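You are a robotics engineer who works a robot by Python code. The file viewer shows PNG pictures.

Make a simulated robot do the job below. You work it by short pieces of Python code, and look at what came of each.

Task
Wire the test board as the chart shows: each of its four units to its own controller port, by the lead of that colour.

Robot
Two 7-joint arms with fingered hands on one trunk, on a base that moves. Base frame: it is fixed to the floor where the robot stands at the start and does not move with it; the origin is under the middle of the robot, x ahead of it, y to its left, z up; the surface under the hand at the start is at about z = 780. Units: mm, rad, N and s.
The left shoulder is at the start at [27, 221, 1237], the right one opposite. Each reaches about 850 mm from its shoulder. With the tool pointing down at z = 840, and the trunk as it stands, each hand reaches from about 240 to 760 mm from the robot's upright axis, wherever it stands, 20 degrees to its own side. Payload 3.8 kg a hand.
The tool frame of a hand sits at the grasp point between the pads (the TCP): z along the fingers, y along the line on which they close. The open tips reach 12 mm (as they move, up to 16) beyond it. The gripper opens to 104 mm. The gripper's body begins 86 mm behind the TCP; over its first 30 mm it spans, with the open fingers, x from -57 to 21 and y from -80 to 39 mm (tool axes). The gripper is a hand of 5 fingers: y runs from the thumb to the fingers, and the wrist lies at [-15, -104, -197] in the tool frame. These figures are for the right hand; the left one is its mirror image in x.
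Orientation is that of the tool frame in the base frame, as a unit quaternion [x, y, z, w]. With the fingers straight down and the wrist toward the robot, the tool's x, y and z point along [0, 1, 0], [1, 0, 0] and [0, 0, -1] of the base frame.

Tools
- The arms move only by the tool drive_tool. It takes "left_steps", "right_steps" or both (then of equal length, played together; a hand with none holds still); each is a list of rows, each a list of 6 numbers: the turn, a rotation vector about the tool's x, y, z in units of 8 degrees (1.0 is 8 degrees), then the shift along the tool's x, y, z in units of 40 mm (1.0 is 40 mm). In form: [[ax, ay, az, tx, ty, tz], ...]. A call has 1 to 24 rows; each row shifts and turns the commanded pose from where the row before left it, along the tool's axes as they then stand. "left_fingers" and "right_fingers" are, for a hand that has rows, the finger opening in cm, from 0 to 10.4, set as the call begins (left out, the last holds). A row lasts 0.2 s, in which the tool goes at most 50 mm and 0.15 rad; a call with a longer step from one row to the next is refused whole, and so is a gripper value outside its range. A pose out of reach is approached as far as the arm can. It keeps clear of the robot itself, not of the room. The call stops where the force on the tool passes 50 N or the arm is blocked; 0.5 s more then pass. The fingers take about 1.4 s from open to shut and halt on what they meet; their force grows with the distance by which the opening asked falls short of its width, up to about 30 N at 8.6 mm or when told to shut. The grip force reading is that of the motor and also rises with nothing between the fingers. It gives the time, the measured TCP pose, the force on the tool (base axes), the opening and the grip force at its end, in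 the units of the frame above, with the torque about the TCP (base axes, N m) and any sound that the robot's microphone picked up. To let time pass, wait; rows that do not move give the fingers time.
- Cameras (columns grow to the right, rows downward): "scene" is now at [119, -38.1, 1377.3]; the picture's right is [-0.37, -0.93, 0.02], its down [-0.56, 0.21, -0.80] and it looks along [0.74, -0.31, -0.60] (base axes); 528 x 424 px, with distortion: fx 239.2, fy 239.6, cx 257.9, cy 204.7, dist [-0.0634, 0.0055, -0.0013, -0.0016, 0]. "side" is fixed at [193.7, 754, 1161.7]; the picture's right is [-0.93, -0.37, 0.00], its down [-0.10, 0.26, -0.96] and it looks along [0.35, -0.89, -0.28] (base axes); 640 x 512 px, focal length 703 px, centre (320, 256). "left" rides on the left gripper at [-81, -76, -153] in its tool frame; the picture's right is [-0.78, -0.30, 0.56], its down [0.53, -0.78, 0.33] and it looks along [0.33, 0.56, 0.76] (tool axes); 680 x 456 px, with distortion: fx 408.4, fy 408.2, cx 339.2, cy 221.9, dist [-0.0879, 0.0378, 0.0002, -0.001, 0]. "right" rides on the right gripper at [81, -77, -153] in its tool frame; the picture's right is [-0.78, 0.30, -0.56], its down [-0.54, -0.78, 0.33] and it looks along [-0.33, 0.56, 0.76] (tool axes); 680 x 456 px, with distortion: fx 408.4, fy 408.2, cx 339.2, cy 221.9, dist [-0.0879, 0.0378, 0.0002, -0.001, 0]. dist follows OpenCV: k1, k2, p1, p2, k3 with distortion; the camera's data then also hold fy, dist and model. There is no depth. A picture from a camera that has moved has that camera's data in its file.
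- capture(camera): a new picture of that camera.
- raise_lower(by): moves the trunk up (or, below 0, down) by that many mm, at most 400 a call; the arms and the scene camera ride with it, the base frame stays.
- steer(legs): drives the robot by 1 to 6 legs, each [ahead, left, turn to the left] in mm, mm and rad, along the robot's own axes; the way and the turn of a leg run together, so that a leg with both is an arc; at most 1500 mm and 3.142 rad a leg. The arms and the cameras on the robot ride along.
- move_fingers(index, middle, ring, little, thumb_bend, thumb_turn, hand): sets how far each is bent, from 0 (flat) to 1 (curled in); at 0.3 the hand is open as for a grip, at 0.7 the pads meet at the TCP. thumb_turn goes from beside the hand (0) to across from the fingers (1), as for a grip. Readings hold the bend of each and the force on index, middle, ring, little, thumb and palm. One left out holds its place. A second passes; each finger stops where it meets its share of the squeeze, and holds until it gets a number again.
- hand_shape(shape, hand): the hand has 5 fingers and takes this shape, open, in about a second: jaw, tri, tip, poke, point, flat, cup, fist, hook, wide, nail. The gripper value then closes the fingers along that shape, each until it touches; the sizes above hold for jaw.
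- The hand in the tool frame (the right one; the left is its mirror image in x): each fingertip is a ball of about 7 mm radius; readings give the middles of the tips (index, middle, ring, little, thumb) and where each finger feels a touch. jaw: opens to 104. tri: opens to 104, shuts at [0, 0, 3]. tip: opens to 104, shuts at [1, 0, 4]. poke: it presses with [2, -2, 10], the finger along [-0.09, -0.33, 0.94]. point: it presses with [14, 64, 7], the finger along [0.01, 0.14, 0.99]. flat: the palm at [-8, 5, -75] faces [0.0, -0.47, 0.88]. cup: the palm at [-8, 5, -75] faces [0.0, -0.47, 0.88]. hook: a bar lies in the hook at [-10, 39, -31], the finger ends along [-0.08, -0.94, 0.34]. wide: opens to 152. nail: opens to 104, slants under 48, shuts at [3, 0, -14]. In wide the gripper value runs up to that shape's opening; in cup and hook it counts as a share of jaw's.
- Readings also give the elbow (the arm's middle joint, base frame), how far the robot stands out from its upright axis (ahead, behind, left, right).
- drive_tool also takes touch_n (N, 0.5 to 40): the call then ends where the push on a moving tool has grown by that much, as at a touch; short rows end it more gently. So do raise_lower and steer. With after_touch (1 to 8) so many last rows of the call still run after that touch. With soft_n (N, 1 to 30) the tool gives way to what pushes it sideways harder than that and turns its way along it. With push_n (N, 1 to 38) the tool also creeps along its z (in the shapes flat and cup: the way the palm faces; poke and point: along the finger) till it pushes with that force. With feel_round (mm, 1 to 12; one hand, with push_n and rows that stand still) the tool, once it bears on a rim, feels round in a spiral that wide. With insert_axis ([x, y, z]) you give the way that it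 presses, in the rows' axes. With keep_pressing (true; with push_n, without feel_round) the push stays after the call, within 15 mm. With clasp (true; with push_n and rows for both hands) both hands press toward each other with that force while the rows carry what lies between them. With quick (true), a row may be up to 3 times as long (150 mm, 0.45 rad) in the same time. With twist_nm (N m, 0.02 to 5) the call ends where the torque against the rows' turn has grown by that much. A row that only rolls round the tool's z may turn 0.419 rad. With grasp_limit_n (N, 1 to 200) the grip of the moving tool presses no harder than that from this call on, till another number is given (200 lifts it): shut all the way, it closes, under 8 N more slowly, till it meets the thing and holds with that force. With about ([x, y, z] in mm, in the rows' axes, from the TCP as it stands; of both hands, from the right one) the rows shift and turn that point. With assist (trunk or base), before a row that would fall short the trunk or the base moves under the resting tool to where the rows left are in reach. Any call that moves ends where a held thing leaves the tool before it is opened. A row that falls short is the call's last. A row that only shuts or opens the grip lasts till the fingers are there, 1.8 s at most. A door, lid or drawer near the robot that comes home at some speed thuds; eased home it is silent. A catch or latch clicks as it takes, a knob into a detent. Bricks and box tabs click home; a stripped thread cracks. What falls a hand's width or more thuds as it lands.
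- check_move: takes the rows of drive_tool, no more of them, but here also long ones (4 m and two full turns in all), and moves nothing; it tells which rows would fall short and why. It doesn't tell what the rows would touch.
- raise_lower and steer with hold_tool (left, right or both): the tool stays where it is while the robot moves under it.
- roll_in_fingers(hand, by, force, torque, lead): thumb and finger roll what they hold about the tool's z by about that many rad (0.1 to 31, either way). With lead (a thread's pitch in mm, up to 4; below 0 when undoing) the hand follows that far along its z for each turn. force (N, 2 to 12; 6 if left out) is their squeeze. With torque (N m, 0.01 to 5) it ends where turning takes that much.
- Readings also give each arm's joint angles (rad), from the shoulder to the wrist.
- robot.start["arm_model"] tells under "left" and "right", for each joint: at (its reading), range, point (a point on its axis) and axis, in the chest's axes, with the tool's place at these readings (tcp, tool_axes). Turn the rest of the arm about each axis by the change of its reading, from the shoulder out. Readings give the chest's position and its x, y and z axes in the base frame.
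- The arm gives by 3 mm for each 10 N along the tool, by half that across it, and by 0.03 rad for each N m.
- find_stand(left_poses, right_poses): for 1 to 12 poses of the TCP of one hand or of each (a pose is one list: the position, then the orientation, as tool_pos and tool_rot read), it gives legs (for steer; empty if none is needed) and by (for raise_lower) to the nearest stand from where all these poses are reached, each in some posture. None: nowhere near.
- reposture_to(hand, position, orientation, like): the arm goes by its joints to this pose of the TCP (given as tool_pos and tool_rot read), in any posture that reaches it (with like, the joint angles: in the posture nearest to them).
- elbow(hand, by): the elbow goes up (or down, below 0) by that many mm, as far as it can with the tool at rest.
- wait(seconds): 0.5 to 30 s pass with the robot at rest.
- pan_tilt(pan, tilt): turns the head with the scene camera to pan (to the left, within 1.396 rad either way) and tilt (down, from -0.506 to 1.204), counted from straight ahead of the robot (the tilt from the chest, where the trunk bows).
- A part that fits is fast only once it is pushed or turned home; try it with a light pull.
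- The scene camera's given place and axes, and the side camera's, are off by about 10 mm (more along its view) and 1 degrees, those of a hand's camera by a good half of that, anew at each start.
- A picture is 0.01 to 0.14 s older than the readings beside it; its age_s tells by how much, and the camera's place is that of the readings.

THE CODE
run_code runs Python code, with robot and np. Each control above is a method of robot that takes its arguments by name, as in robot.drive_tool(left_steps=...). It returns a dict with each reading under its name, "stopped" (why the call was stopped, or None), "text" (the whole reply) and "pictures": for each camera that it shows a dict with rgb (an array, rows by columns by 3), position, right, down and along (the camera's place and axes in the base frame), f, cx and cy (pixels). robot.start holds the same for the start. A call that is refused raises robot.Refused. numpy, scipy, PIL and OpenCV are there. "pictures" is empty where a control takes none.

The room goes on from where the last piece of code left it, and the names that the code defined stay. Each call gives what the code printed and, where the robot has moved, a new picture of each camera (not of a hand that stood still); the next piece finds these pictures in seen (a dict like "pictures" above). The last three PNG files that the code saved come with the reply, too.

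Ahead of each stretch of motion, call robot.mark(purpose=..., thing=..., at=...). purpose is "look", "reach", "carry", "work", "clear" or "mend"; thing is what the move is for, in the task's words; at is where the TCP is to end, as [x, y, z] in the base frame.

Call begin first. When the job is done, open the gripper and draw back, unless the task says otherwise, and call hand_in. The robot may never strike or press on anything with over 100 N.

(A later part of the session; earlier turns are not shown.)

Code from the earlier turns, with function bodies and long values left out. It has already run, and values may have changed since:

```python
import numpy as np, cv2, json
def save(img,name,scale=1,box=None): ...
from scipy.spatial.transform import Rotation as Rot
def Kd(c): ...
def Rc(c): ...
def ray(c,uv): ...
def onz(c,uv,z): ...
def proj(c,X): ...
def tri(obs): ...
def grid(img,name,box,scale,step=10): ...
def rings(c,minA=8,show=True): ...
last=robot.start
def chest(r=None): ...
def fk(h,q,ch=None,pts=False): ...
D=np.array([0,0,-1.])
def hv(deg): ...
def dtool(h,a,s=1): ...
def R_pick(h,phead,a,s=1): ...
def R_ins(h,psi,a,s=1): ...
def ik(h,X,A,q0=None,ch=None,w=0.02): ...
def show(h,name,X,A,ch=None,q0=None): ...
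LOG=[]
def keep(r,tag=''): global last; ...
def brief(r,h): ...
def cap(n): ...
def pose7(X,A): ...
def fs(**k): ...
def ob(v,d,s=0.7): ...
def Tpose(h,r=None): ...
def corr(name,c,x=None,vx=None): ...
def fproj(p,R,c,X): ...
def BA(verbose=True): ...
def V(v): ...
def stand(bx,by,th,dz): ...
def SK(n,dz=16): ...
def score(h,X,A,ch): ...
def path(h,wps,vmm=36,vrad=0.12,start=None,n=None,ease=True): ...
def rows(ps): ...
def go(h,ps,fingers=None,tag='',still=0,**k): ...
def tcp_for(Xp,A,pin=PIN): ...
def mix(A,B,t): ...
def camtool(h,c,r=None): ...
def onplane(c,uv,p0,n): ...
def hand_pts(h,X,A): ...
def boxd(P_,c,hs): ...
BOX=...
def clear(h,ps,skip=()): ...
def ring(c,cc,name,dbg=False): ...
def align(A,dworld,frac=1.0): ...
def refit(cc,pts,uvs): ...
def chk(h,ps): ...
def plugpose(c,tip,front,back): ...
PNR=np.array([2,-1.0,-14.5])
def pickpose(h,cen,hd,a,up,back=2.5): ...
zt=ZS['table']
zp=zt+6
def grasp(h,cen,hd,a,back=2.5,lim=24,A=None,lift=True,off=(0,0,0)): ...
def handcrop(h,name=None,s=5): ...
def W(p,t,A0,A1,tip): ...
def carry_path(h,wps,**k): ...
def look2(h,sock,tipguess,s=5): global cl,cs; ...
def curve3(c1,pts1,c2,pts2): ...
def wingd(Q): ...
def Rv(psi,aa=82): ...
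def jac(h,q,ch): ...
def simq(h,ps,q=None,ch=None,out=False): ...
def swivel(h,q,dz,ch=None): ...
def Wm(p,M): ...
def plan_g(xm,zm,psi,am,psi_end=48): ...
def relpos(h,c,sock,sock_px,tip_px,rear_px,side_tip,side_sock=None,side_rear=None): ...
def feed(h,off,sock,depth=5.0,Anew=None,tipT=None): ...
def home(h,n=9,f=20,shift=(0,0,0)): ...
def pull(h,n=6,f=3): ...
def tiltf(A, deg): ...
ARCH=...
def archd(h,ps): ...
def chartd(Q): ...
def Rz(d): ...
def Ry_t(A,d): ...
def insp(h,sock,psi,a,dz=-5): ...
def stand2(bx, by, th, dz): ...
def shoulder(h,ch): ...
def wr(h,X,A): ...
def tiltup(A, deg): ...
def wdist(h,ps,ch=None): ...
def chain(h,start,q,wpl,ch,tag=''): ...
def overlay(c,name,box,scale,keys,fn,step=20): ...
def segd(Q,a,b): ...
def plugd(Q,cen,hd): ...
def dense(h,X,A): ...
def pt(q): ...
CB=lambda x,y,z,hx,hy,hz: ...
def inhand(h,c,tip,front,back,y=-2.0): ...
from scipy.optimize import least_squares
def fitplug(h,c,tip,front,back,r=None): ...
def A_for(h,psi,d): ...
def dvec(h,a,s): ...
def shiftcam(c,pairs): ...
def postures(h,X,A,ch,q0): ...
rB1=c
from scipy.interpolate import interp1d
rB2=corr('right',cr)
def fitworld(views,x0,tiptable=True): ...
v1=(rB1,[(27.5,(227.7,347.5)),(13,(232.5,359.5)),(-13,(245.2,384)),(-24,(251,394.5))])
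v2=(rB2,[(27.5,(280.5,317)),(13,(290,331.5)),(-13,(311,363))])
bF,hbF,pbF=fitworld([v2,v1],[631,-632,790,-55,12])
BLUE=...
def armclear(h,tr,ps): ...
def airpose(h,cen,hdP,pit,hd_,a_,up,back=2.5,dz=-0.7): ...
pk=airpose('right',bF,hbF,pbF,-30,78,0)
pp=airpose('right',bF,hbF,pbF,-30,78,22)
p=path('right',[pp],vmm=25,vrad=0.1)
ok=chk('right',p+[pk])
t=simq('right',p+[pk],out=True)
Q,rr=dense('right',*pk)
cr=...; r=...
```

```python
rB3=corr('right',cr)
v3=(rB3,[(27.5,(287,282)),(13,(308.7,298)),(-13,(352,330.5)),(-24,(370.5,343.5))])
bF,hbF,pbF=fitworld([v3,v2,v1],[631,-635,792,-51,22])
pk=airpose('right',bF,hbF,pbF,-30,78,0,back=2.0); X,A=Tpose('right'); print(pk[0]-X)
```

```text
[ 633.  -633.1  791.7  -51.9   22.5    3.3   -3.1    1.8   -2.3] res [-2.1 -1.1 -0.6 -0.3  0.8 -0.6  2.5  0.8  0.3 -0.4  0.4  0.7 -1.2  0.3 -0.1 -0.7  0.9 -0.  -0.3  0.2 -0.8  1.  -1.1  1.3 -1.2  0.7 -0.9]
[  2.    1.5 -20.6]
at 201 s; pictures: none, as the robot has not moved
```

```python
def rs(v): return (v[0],[({27.5:26.8,13:12.7,-13:-12.7,-24:-23.3}[s_],u) for s_,u in v[1]])
bF,hbF,pbF=fitworld([rs(v3),rs(v2),rs(v1)],[631,-635,792,-51,22])
fitworld([rs(v3)],[631,-635,792,-51,22])
for n,i in (('tip',0),('front',1),('back',2)): print(n,tri([(v[0],v[1][i][1]) for v in (v1,v2,v3)]))
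print('yellow far',plugpose(rB3,(-25,268),(3,268.5),(81,270.5)) if 0 else (onz(rB3,(3,268.5),zp),onz(rB3,(81,270.5),zp)))
```

```text
[ 632.7 -633.1  791.   -51.    20.2    2.9   -3.4    1.3   -2.5] res [-1.2 -0.7 -0.1 -0.   0.4 -0.6  1.2  0.3  0.1 -0.4  0.4  0.7 -0.9  0.2 -0.5 -0.6  0.8  0.1 -0.   0.2 -0.4  0.7 -0.6  1.2 -1.4  0.5 -1. ]
[ 634.1 -632.6  793.7  -54.6   26. ] res [-0.  -0.   0.1  0.2 -0.4 -0.7  0.4  0.5 -0. ]
tip (array([ 647.4, -654.2,  781. ]), [0.6, 1.1, 1.6])
front (array([ 639.8, -643.9,  787. ]), [0.6, 1.3, 1.6])
back (array([ 624.2, -625.5,  794.4]), [0.8, 1.4, 1.8])
yellow far (array([ 760.5, -662. ,  786.5]), array([ 734.4, -660.1,  786.5]))
at 201 s; pictures: none, as the robot has not moved
```

```python
bF[2]=791.4
pk=airpose('right',bF,hbF,pbF,-30,78,0,back=2.0)
p=path('right',[pk],n=3)
if chk('right',p):
    r=go('right',p,None,'down'); X,A=Tpose('right'); print(r['right_finger forces'],[X+A@np.array(r['right_fingertips'][i]) for i in (0,4)])
    if max(r['right_finger forces'])<1.5 and abs(X[2]-pk[0][2])<2:
        r=keep(robot.drive_tool(right_steps=[[0]*6]*5,right_fingers=0,grasp_limit_n=22),'shut')
        print(r['right_gripper_width'],r['right_finger forces'],r['right_ft_force'],r.get('right_touch'))
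    cr=cap('right'); grid(np.clip((cr['rgb']/255.)**0.75*255,0,255),'a.png',(260,220,420,380),6)
```

```text
3 rows: every row is in reach
down t 202.4 stopped: None | pos [ 632.3 -633.6  777.3] err [ 0.4 -0.5  0.5] rot err deg 0.38 F [-0.1, -0.3, 0.5] w 24.5 grip 0.0
["right joints allow a turn about the tool's z of: [0.175, -3.84]", 'stops so far: 3']
[0.0, 0.0, 0.1, 0.0, 0.1, 0.1] [array([ 623., -650.,  792.]), array([ 641. , -615. ,  792.3])]
4.7 [17.9, 0.0, 0.0, 0.1, 18.8, 0.0] [1.3, -0.8, -0.2] [[1.8, 2.9, -8.1], None, None, None, [0.6, -7.7, -8.2]]
at 205 s; pictures: scene, right, side, a.png
```

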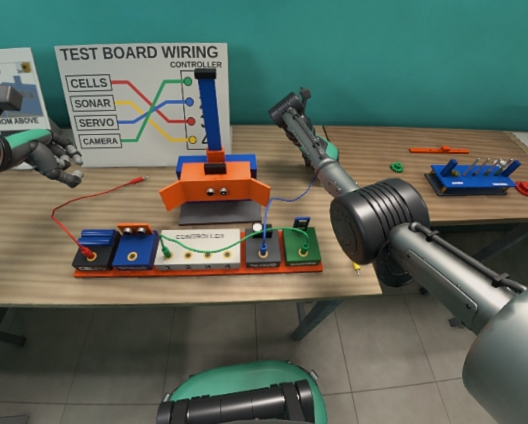

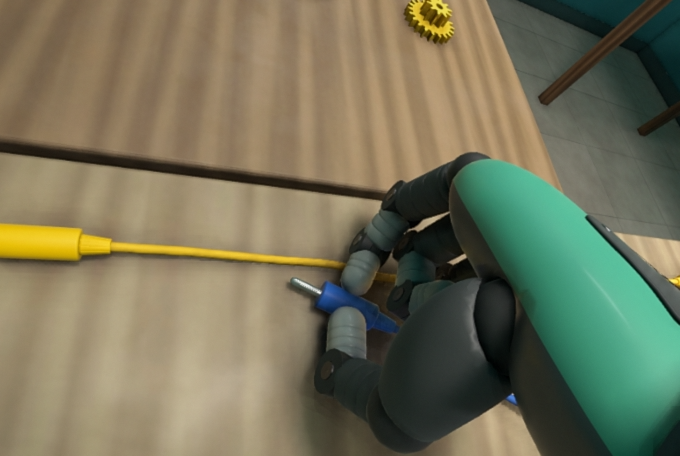

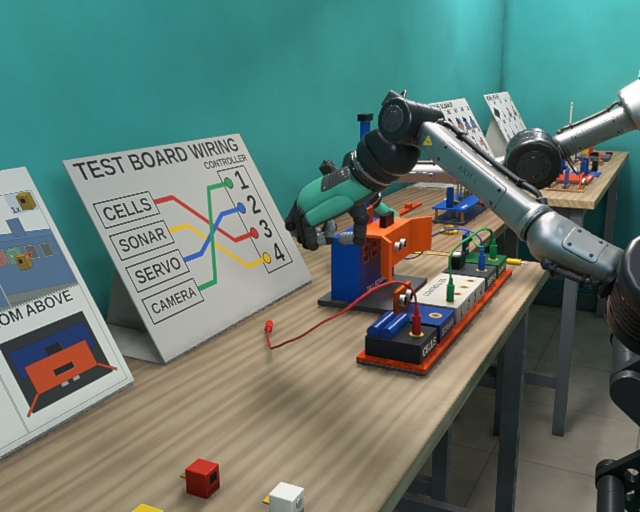

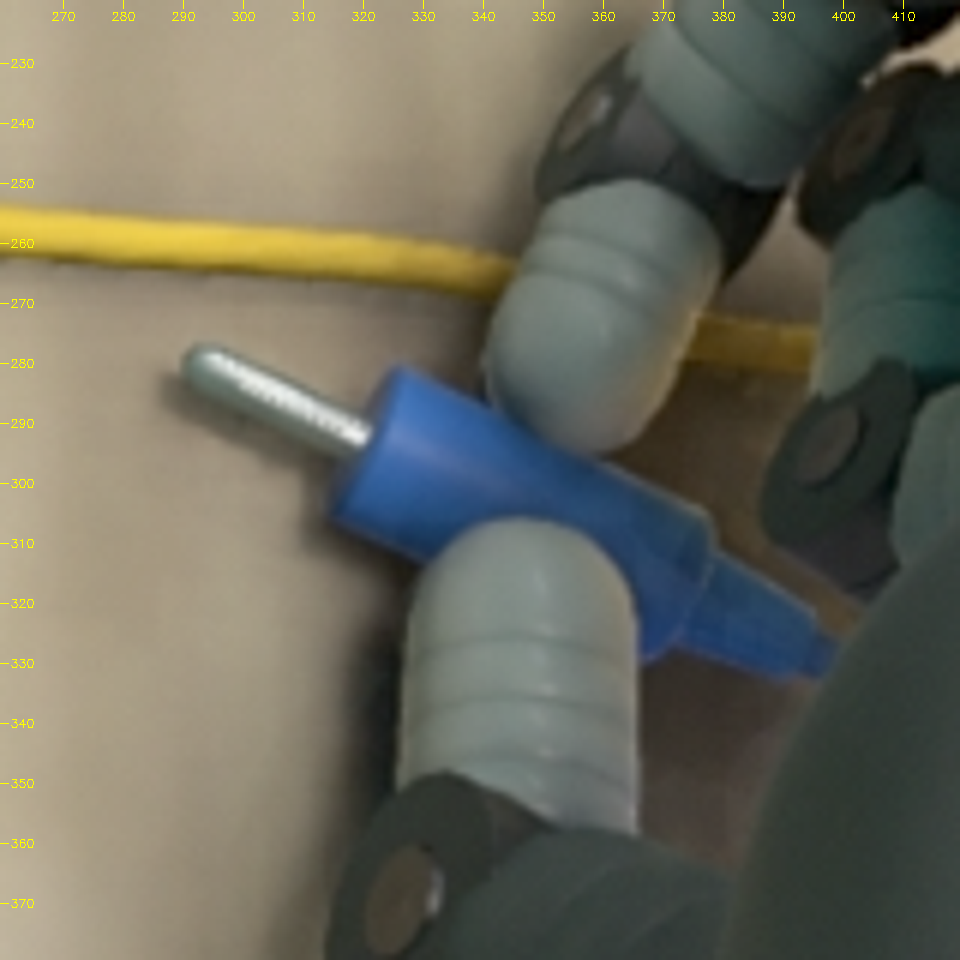

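```python
def fitplug2(h,c,obs,r=None,zprior=0.05):
    r=r or last; ct=camtool(h,c,r); ft=np.array(r[h+'_fingertips'],float); mid=(ft[0]+ft[4])/2
    sg=1 if h=='right' else -1
    def model(x):
        a,s=np.radians(x[3:5]); d=np.array([sg*np.sin(a)*np.cos(s),np.sin(s),np.cos(a)*np.cos(s)]); return x[:3],d
    def f(x):
        t,d=model(x); u=np.array([proj(ct,t-s_*d)[0] for s_,_ in obs]); pp=t+d*((mid-t)@d)
        return np.r_[(u-np.array([o for _,o in obs])).ravel(),(pp[1]-mid[1])*2,(pp[2]-mid[2]-2.0)*zprior]
    s=least_squares(f,[sg*28,-2,0,70,0]); t,d=model(s.x); pp=t+d*((mid-t)@d)
    print('tip',t.round(1),'a %.1f skew %.1f'%tuple(s.x[3:5]),'axis at pinch',(pp-mid).round(1),'from tip %.1f'%((t-mid)@d),'res',s.fun.round(1)); return t,d
tB,dB=fitplug2('right',cr,[(0,(289.5,279)),(14.1,(321,293)),(39.5,(372.5,318)),(50.1,(394,327.5))])
X,A=Tpose('right'); print('world tip',X+A@tB,'dir',(A@dB).round(2))
print(last['right_fingertips'])
```

```text
tip [28.9 -2.5 -0.5] a 74.3 skew 0.8 axis at pinch [-1.7 -0.1  6.1] from tip 28.0 res [ 0.7  0.  -0.8  0.1  0.2 -0.3 -0.1  0.1 -0.2  0.2]
world tip [ 658.  -645.5  784.3] dir [ 0.9 -0.5 -0.1]
[[3.9, 7.7, -13.3], [-7.8, -3.8, -56.1], [-24.6, -6.8, -64.0], [-35.7, -8.0, -69.0], [3.5, -13.2, -15.2]]
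at 205 s; pictures: none, as the robot has not moved
```

```python
robot.mark(purpose='mend',thing='blue lead',at=(X+[0,0,-4.5]).round(0).tolist())
dn=(A.T@D)
r=keep(robot.drive_tool(right_steps=[[0]*6,[0]*6,[0,0,0]+(dn*3.0/40).tolist()],right_fingers=1.5),'ease')
r=keep(robot.drive_tool(right_steps=[[0]*6]*4,push_n=3,insert_axis=dn.tolist()),'press')
X,A=Tpose('right'); print(r['right_ft_force'],r['right_finger forces'],[X+A@np.array(r['right_fingertips'][i]) for i in (0,4)],r.get('right_touch'))
cr=cap('right'); grid(np.clip((cr['rgb']/255.)**0.75*255,0,255),'a.png',(260,220,420,380),6)
```

```text
[-0.5, -0.6, 3.0] [0.1, 0.0, 0.0, 0.0, 0.1, 0.0] [array([ 624.8, -647.2,  789.4]), array([ 639.6, -620.1,  791.2])] None
at 207 s; pictures: scene, right, side, a.png
```

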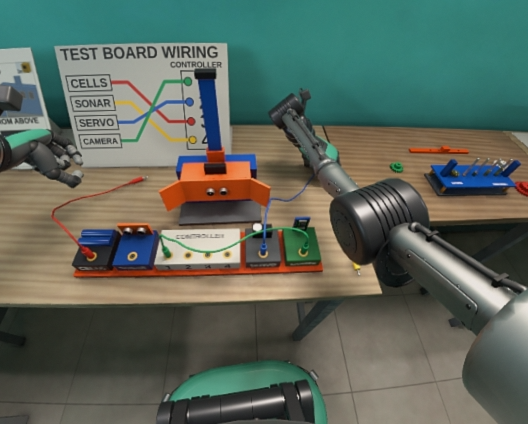

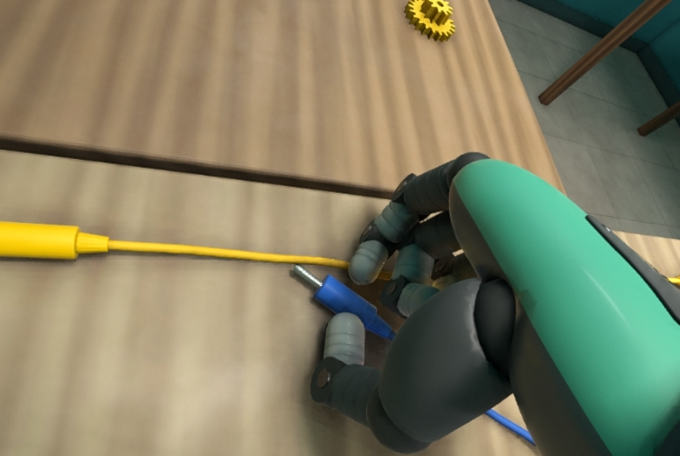

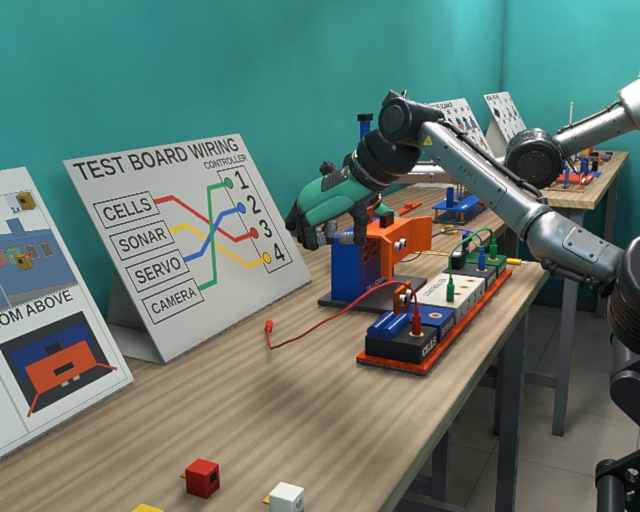

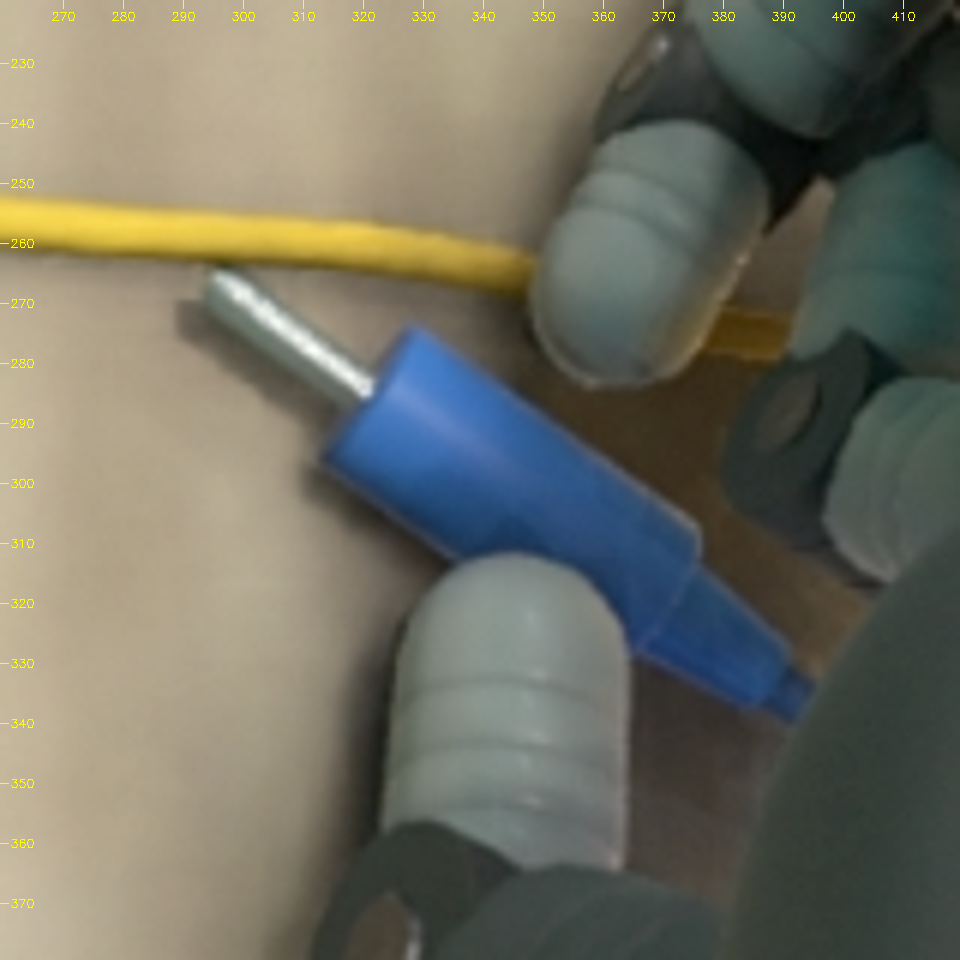

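```python
for t,r_ in LOG[-3:]: print(t,r_['time_s'],r_['right_tool_pos'],r_['right_ft_force'],r_.get('right_mean force'),r_['right_torque'],r_['right_joint angles'],r_['right_gripper_width'],r_['right_fingertips'])
print('\n'.join(l for l in last['text'].split('\n') if not l.startswith('left')))
tB,dB=fitplug2('right',cr,[(0,(293.5,265.5)),(14.1,(321,285)),(39.5,(370,318)),(50.1,(389,334))])
cen,hd,pit=fitworld([(corr('right',cr),[(26.8,(293.5,265.5)),(12.7,(321,285)),(-12.7,(370,318)),(-23.3,(389,334))])],[633,-633,787,-45,5])
```

```text
shut 204.5 [632.3, -633.7, 777.6] [1.3, -0.8, -0.2] [0.13, 0.05, -0.1] [0.02, -0.01, -0.01] [1.119, -0.026, -0.234, 0.607, -0.459, -1.813, 2.236] 4.7 [[3.9, 7.7, -13.3], [-7.8, -3.8, -56.1], [-24.6, -6.8, -64.0], [-35.7, -8.0, -69.0], [3.5, -13.2, -15.2]]
ease 206.2 [631.5, -634.2, 775.7] [-0.5, -1.1, 1.4] None [0.02, 0.04, -0.02] [1.117, -0.026, -0.234, 0.602, -0.461, -1.808, 2.239] 15.2 [[3.4, 14.7, -13.4], [-9.3, -3.8, -49.0], [-23.9, -7.1, -55.6], [-37.3, -7.8, -62.4], [3.3, -16.2, -15.4]]
press 207.2 [631.6, -634.2, 775.5] [-0.5, -0.6, 3.0] [0.21, -0.38, 2.25] [-0.05, 0.05, 0.02] [1.119, -0.026, -0.234, 0.599, -0.461, -1.806, 2.241] 15.7 [[3.4, 14.7, -13.4], [-9.3, -3.8, -49.0], [-23.9, -7.1, -55.6], [-35.9, -8.2, -62.4], [3.3, -16.2, -15.4]]
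time_s: 207.2
right_tool_pos: [631.6, -634.2, 775.5]
right_tool_rot: [0.961, -0.255, 0.102, 0.029]
right_ft_force: [-0.5, -0.6, 3.0]
right_mean force: [0.21, -0.38, 2.25]
right_torque: [-0.05, 0.05, 0.02]
right_gripper_width: 15.7
right_finger_force: 0.1
right_shape: nail
right_bend: [0.73, 0.93, 0.95, 0.96, 0.5, 1.0]
right_finger forces: [0.1, 0.0, 0.0, 0.0, 0.1, 0.0]
right_fingertips: [[3.4, 14.7, -13.4], [-9.3, -3.8, -49.0], [-23.9, -7.1, -55.6], [-35.9, -8.2, -62.4], [3.3, -16.2, -15.4]]
right_joint angles: [1.119, -0.026, -0.234, 0.599, -0.461, -1.806, 2.241]
right_elbow: [308.6, -557.9, 997.2]
right joints allow a turn about the tool's z of: [0.0, -4.014]
trunk travel left (down, up): [-218.0, 238.0]
robot x, y, heading: [0.1, -350.2, -0.002]
stands out: [680.0, 375.0, 523.0, 333.0]
chest position: [12.6, -353.4, 1145.7]
chest axes: [[0.9889, 0.0001, -0.1489], [-0.0001, 1.0, -0.0001], [0.1489, 0.0002, 0.9889]]
head pan, tilt: [-0.15, 0.75]
stops so far: 3
tip [28.   5.4  0.9] a 71.8 skew 12.9 axis at pinch [-2.1 -0.3  6.5] from tip 28.8 res [ 1.   0.4 -0.  -0.3 -0.9  0.7  0.2 -1.2 -0.6  0.2]
[ 634.8 -633.4  786.7  -40.3    0.8] res [ 0.1 -0.1 -0.  -0.2 -0.5  1.2  0.4 -0.9 -0. ]
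at 207 s; pictures: none, as the robot has not moved
```

```python
X,A=Tpose('right'); yv=A[:,1].copy(); yv[2]=0; yv/=np.linalg.norm(yv)
Rr_=Rot.from_rotvec(np.cross(yv,[0,0,1])*np.radians(4)).as_matrix()   # index side up, thumb side down
A2=Rr_@A; pin0=X+A@np.array([3.4,0,-14.4]); X2=pin0-yv*3.5+[0,0,-1.8]-A2@np.array([3.4,0,-14.4])
print('tips',[X2+A2@np.array(last['right_fingertips'][i]) for i in (0,4)])
p=path('right',[(X2,A2)],n=2)
if chk('right',p):
    dn=(A2.T@D).tolist()
    r=keep(robot.drive_tool(right_steps=rows(p)+[[0]*6]*3,push_n=3,insert_axis=dn),'press')
    X,A=Tpose('right'); tips=[X+A@np.array(r['right_fingertips'][i]) for i in (0,4)]; print(r['right_ft_force'],r['right_finger forces'],tips,r.get('right_touch'))
    if (tips[0][2]+tips[1][2])/2<789.3:
        r=keep(robot.drive_tool(right_steps=[[0]*6]*4,right_fingers=0,grasp_limit_n=22,push_n=3,insert_axis=dn),'shut')
        print(r['right_gripper_width'],r['right_finger forces'],r['right_ft_force'],r.get('right_touch'))
    cr=cap('right'); grid(np.clip((cr['rgb']/255.)**0.75*255,0,255),'a.png',(260,220,420,380),6)
```

```text
tips [array([ 626.5, -644.2,  788.6]), array([ 641.4, -617. ,  788.3])]
2 rows: every row is in reach
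[-1.0, -1.1, 2.9] [0.1, 0.0, 0.1, 0.0, 0.3, 0.1] [array([ 625.4, -644.9,  788.9]), array([ 641. , -617.6,  788.7])] [None, None, None, None, [-1.9, -17.9, -6.4]]
5.7 [19.4, 0.0, 0.1, 0.0, 19.1, 0.0] [-0.8, 0.7, 3.3] [[4.4, 5.1, -11.5], None, None, None, [3.0, -6.1, -11.0]]
at 211 s; pictures: scene, right, side, a.png
```

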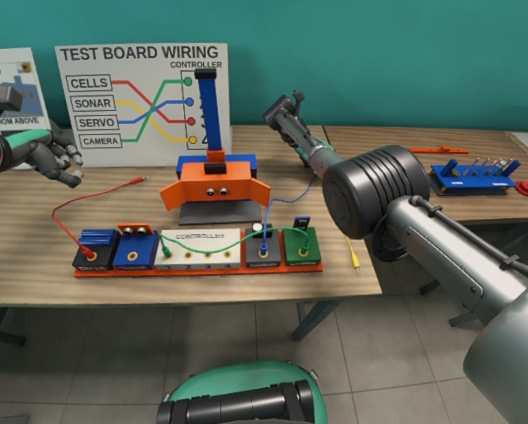

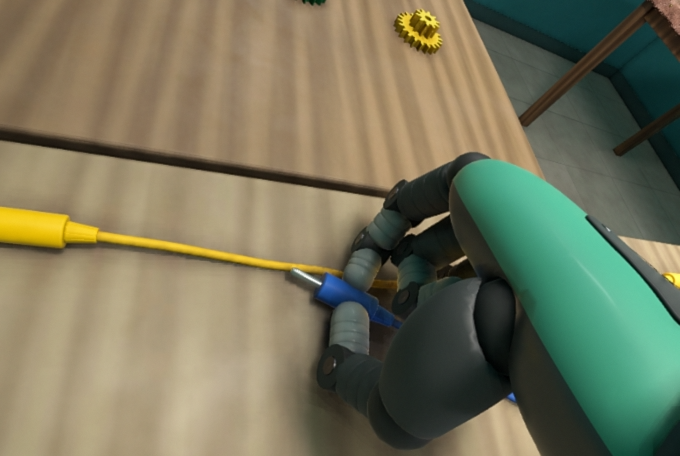

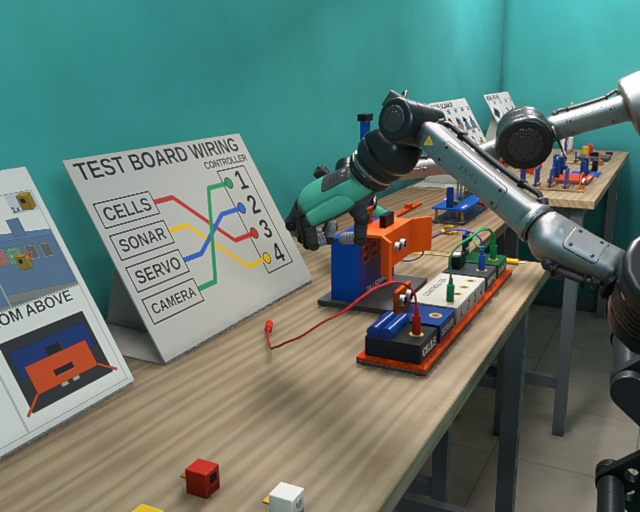

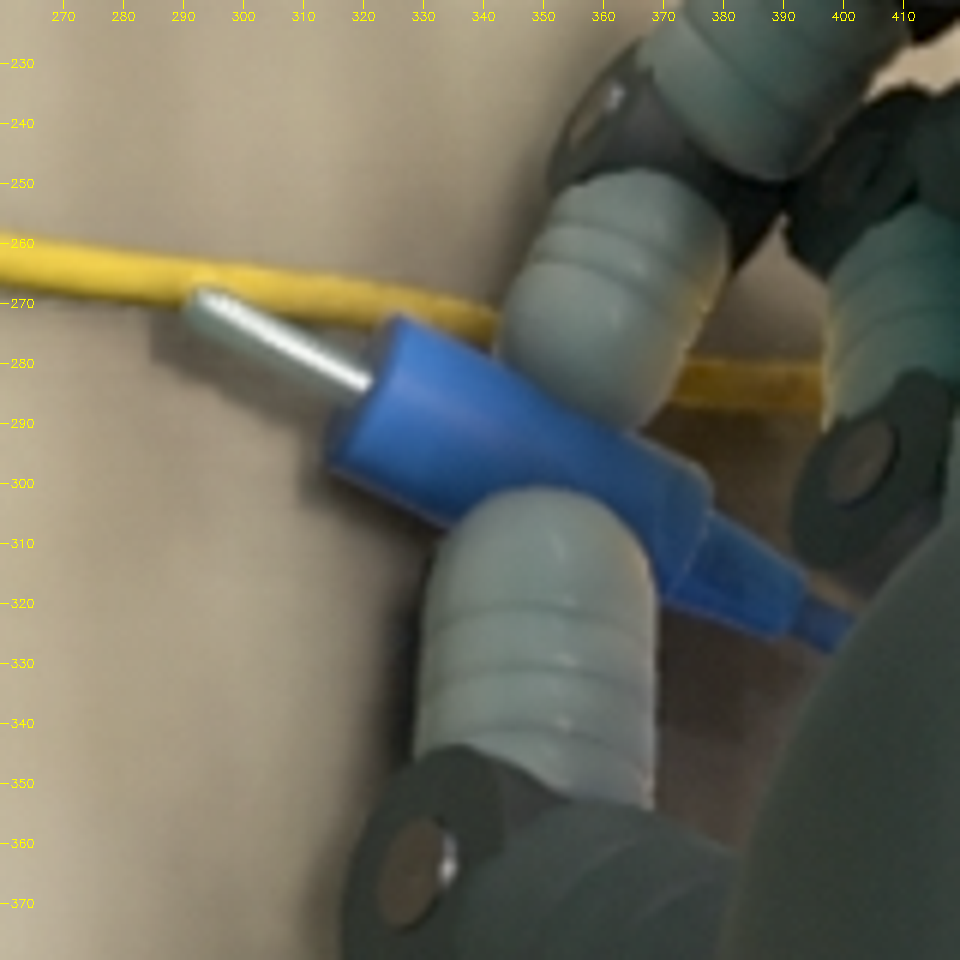

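```python
tB,dB=fitplug2('right',cr,[(0,(290,269)),(14.1,(320.5,284.5)),(39.5,(373.5,310)),(50.1,(392.5,320.5))])
X,A=Tpose('right'); A1=R_pick('right',35,85)
ps=carry_path('right',[(X+[-22,3,45],mix(A,A1,0.2)),(np.array([555,-610,858.]),A1)],vmm=30,vrad=0.125)
ok=chk('right',ps); t=simq('right',ps,out=True); armclear('right',t,ps); clear('right',ps[3:])
if ok:
    robot.mark(purpose='carry',thing='blue lead to port 2',at=[555,-610,953])
    r=go('right',ps,None,'lift blueF'); print(r['right_finger forces'],r.get('right_touch'))
    cr=cap('right'); grid(np.clip((cr['rgb']/255.)**0.75*255,0,255),'a.png',(260,220,420,380),6)
    s11=cap('scene'); grid(s11['rgb'],'b.png',(220,110,400,290),6,20)
```

```text
tip [32.2 -1.1 -8.5] a 79.3 skew -0.1 axis at pinch [-0.1 -0.1  0.6] from tip 29.7 res [ 0.3  0.2  0.  -0.2 -1.   0.1  0.7 -0.2 -0.1 -0.1]
13 rows: every row is in reach
end q [0.61, 0.34, -0.34, 1.82, -0.13, -1.86, 1.18] elbow [ 201. -663.  904.] max err 0 max j2 0.34 min margin 0.02
arm {}
{}
lift blueF t 213.7 stopped: None | pos [ 555.  -609.6  855.8] err [ 0.   0.4 -2.2] rot err deg 0.25 F [0.6, 0.2, 0.0] w 5.0 grip 22.5
["right joints allow a turn about the tool's z of: [1.047, -4.363]", 'stops so far: 3']
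[20.0, 0.0, 0.0, 0.0, 19.6, 0.0] [[3.3, 5.2, -11.2], None, None, None, [3.6, -5.4, -11.9]]
at 214 s; pictures: scene, right, side, a.png, b.png
```

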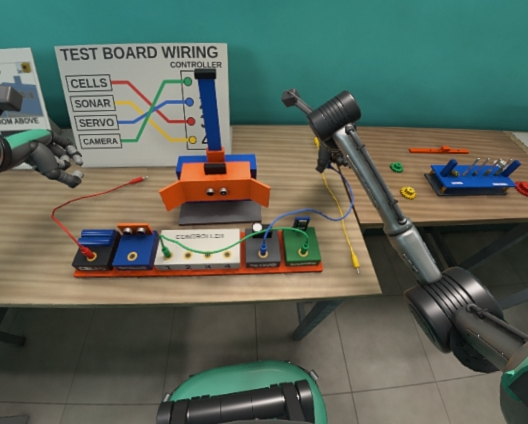

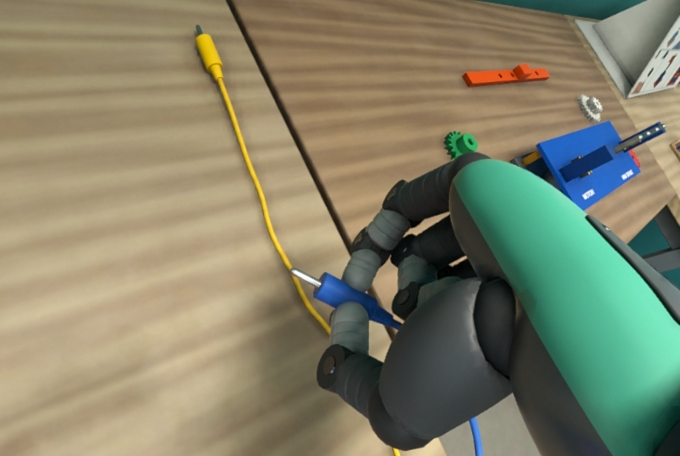

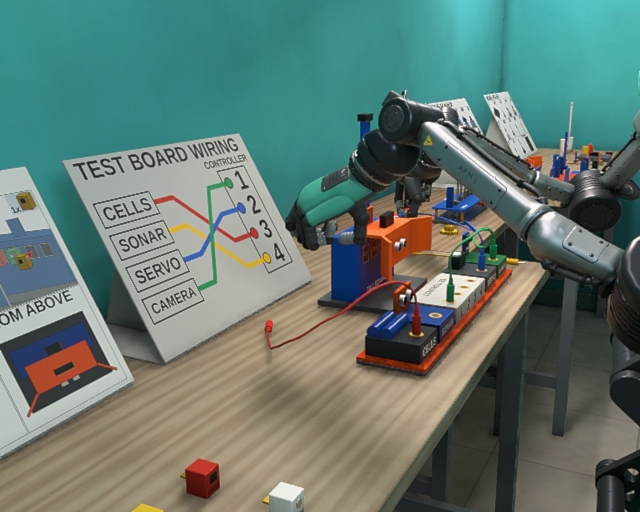

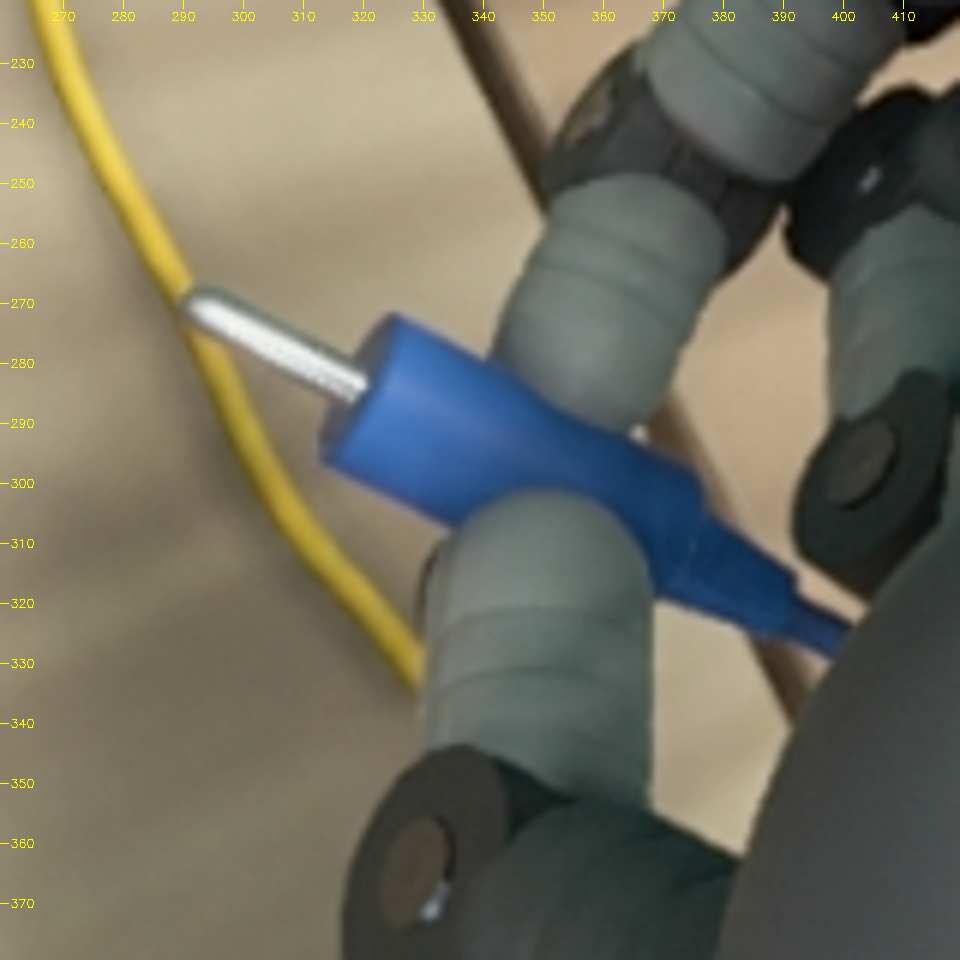

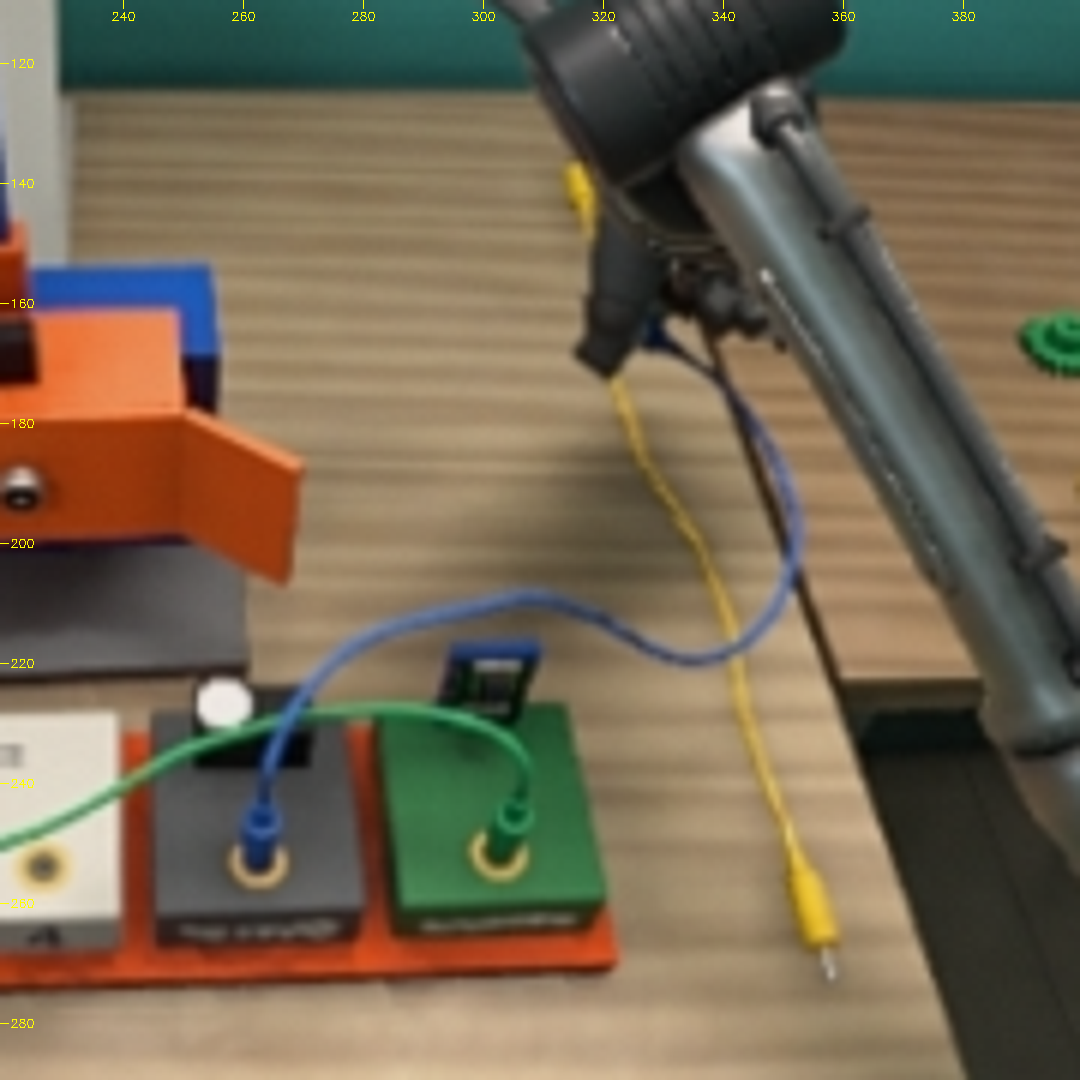

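```python
r=keep(robot.raise_lower(by=95),'raise'); print(r['stopped'],r['right_tool_pos'],r['right_finger forces'],r['right_joint angles'],r['right_elbow'],r['chest position'],r['left_tool_pos'])
cr=cap('right'); grid(np.clip((cr['rgb']/255.)**0.75*255,0,255),'a.png',(260,220,420,380),6)
s11=cap('scene'); grid(s11['rgb'],'b.png',(150,130,400,330),5,20)
cs=cap('side'); grid(cs['rgb'],'c.png',(390,170,540,320),7,10)
```

```text
None [554.6, -610.0, 950.5] [20.1, 0.0, 0.0, 0.0, 19.8, 0.1] [0.513, 0.093, -0.159, 1.71, -0.384, -1.744, 0.979] [180.1, -594.0, 991.9] [-13.2, -352.5, 1244.0] [525.0, -99.8, 1019.0]
at 216 s; pictures: scene, right, left, side, a.png, b.png, c.png
```

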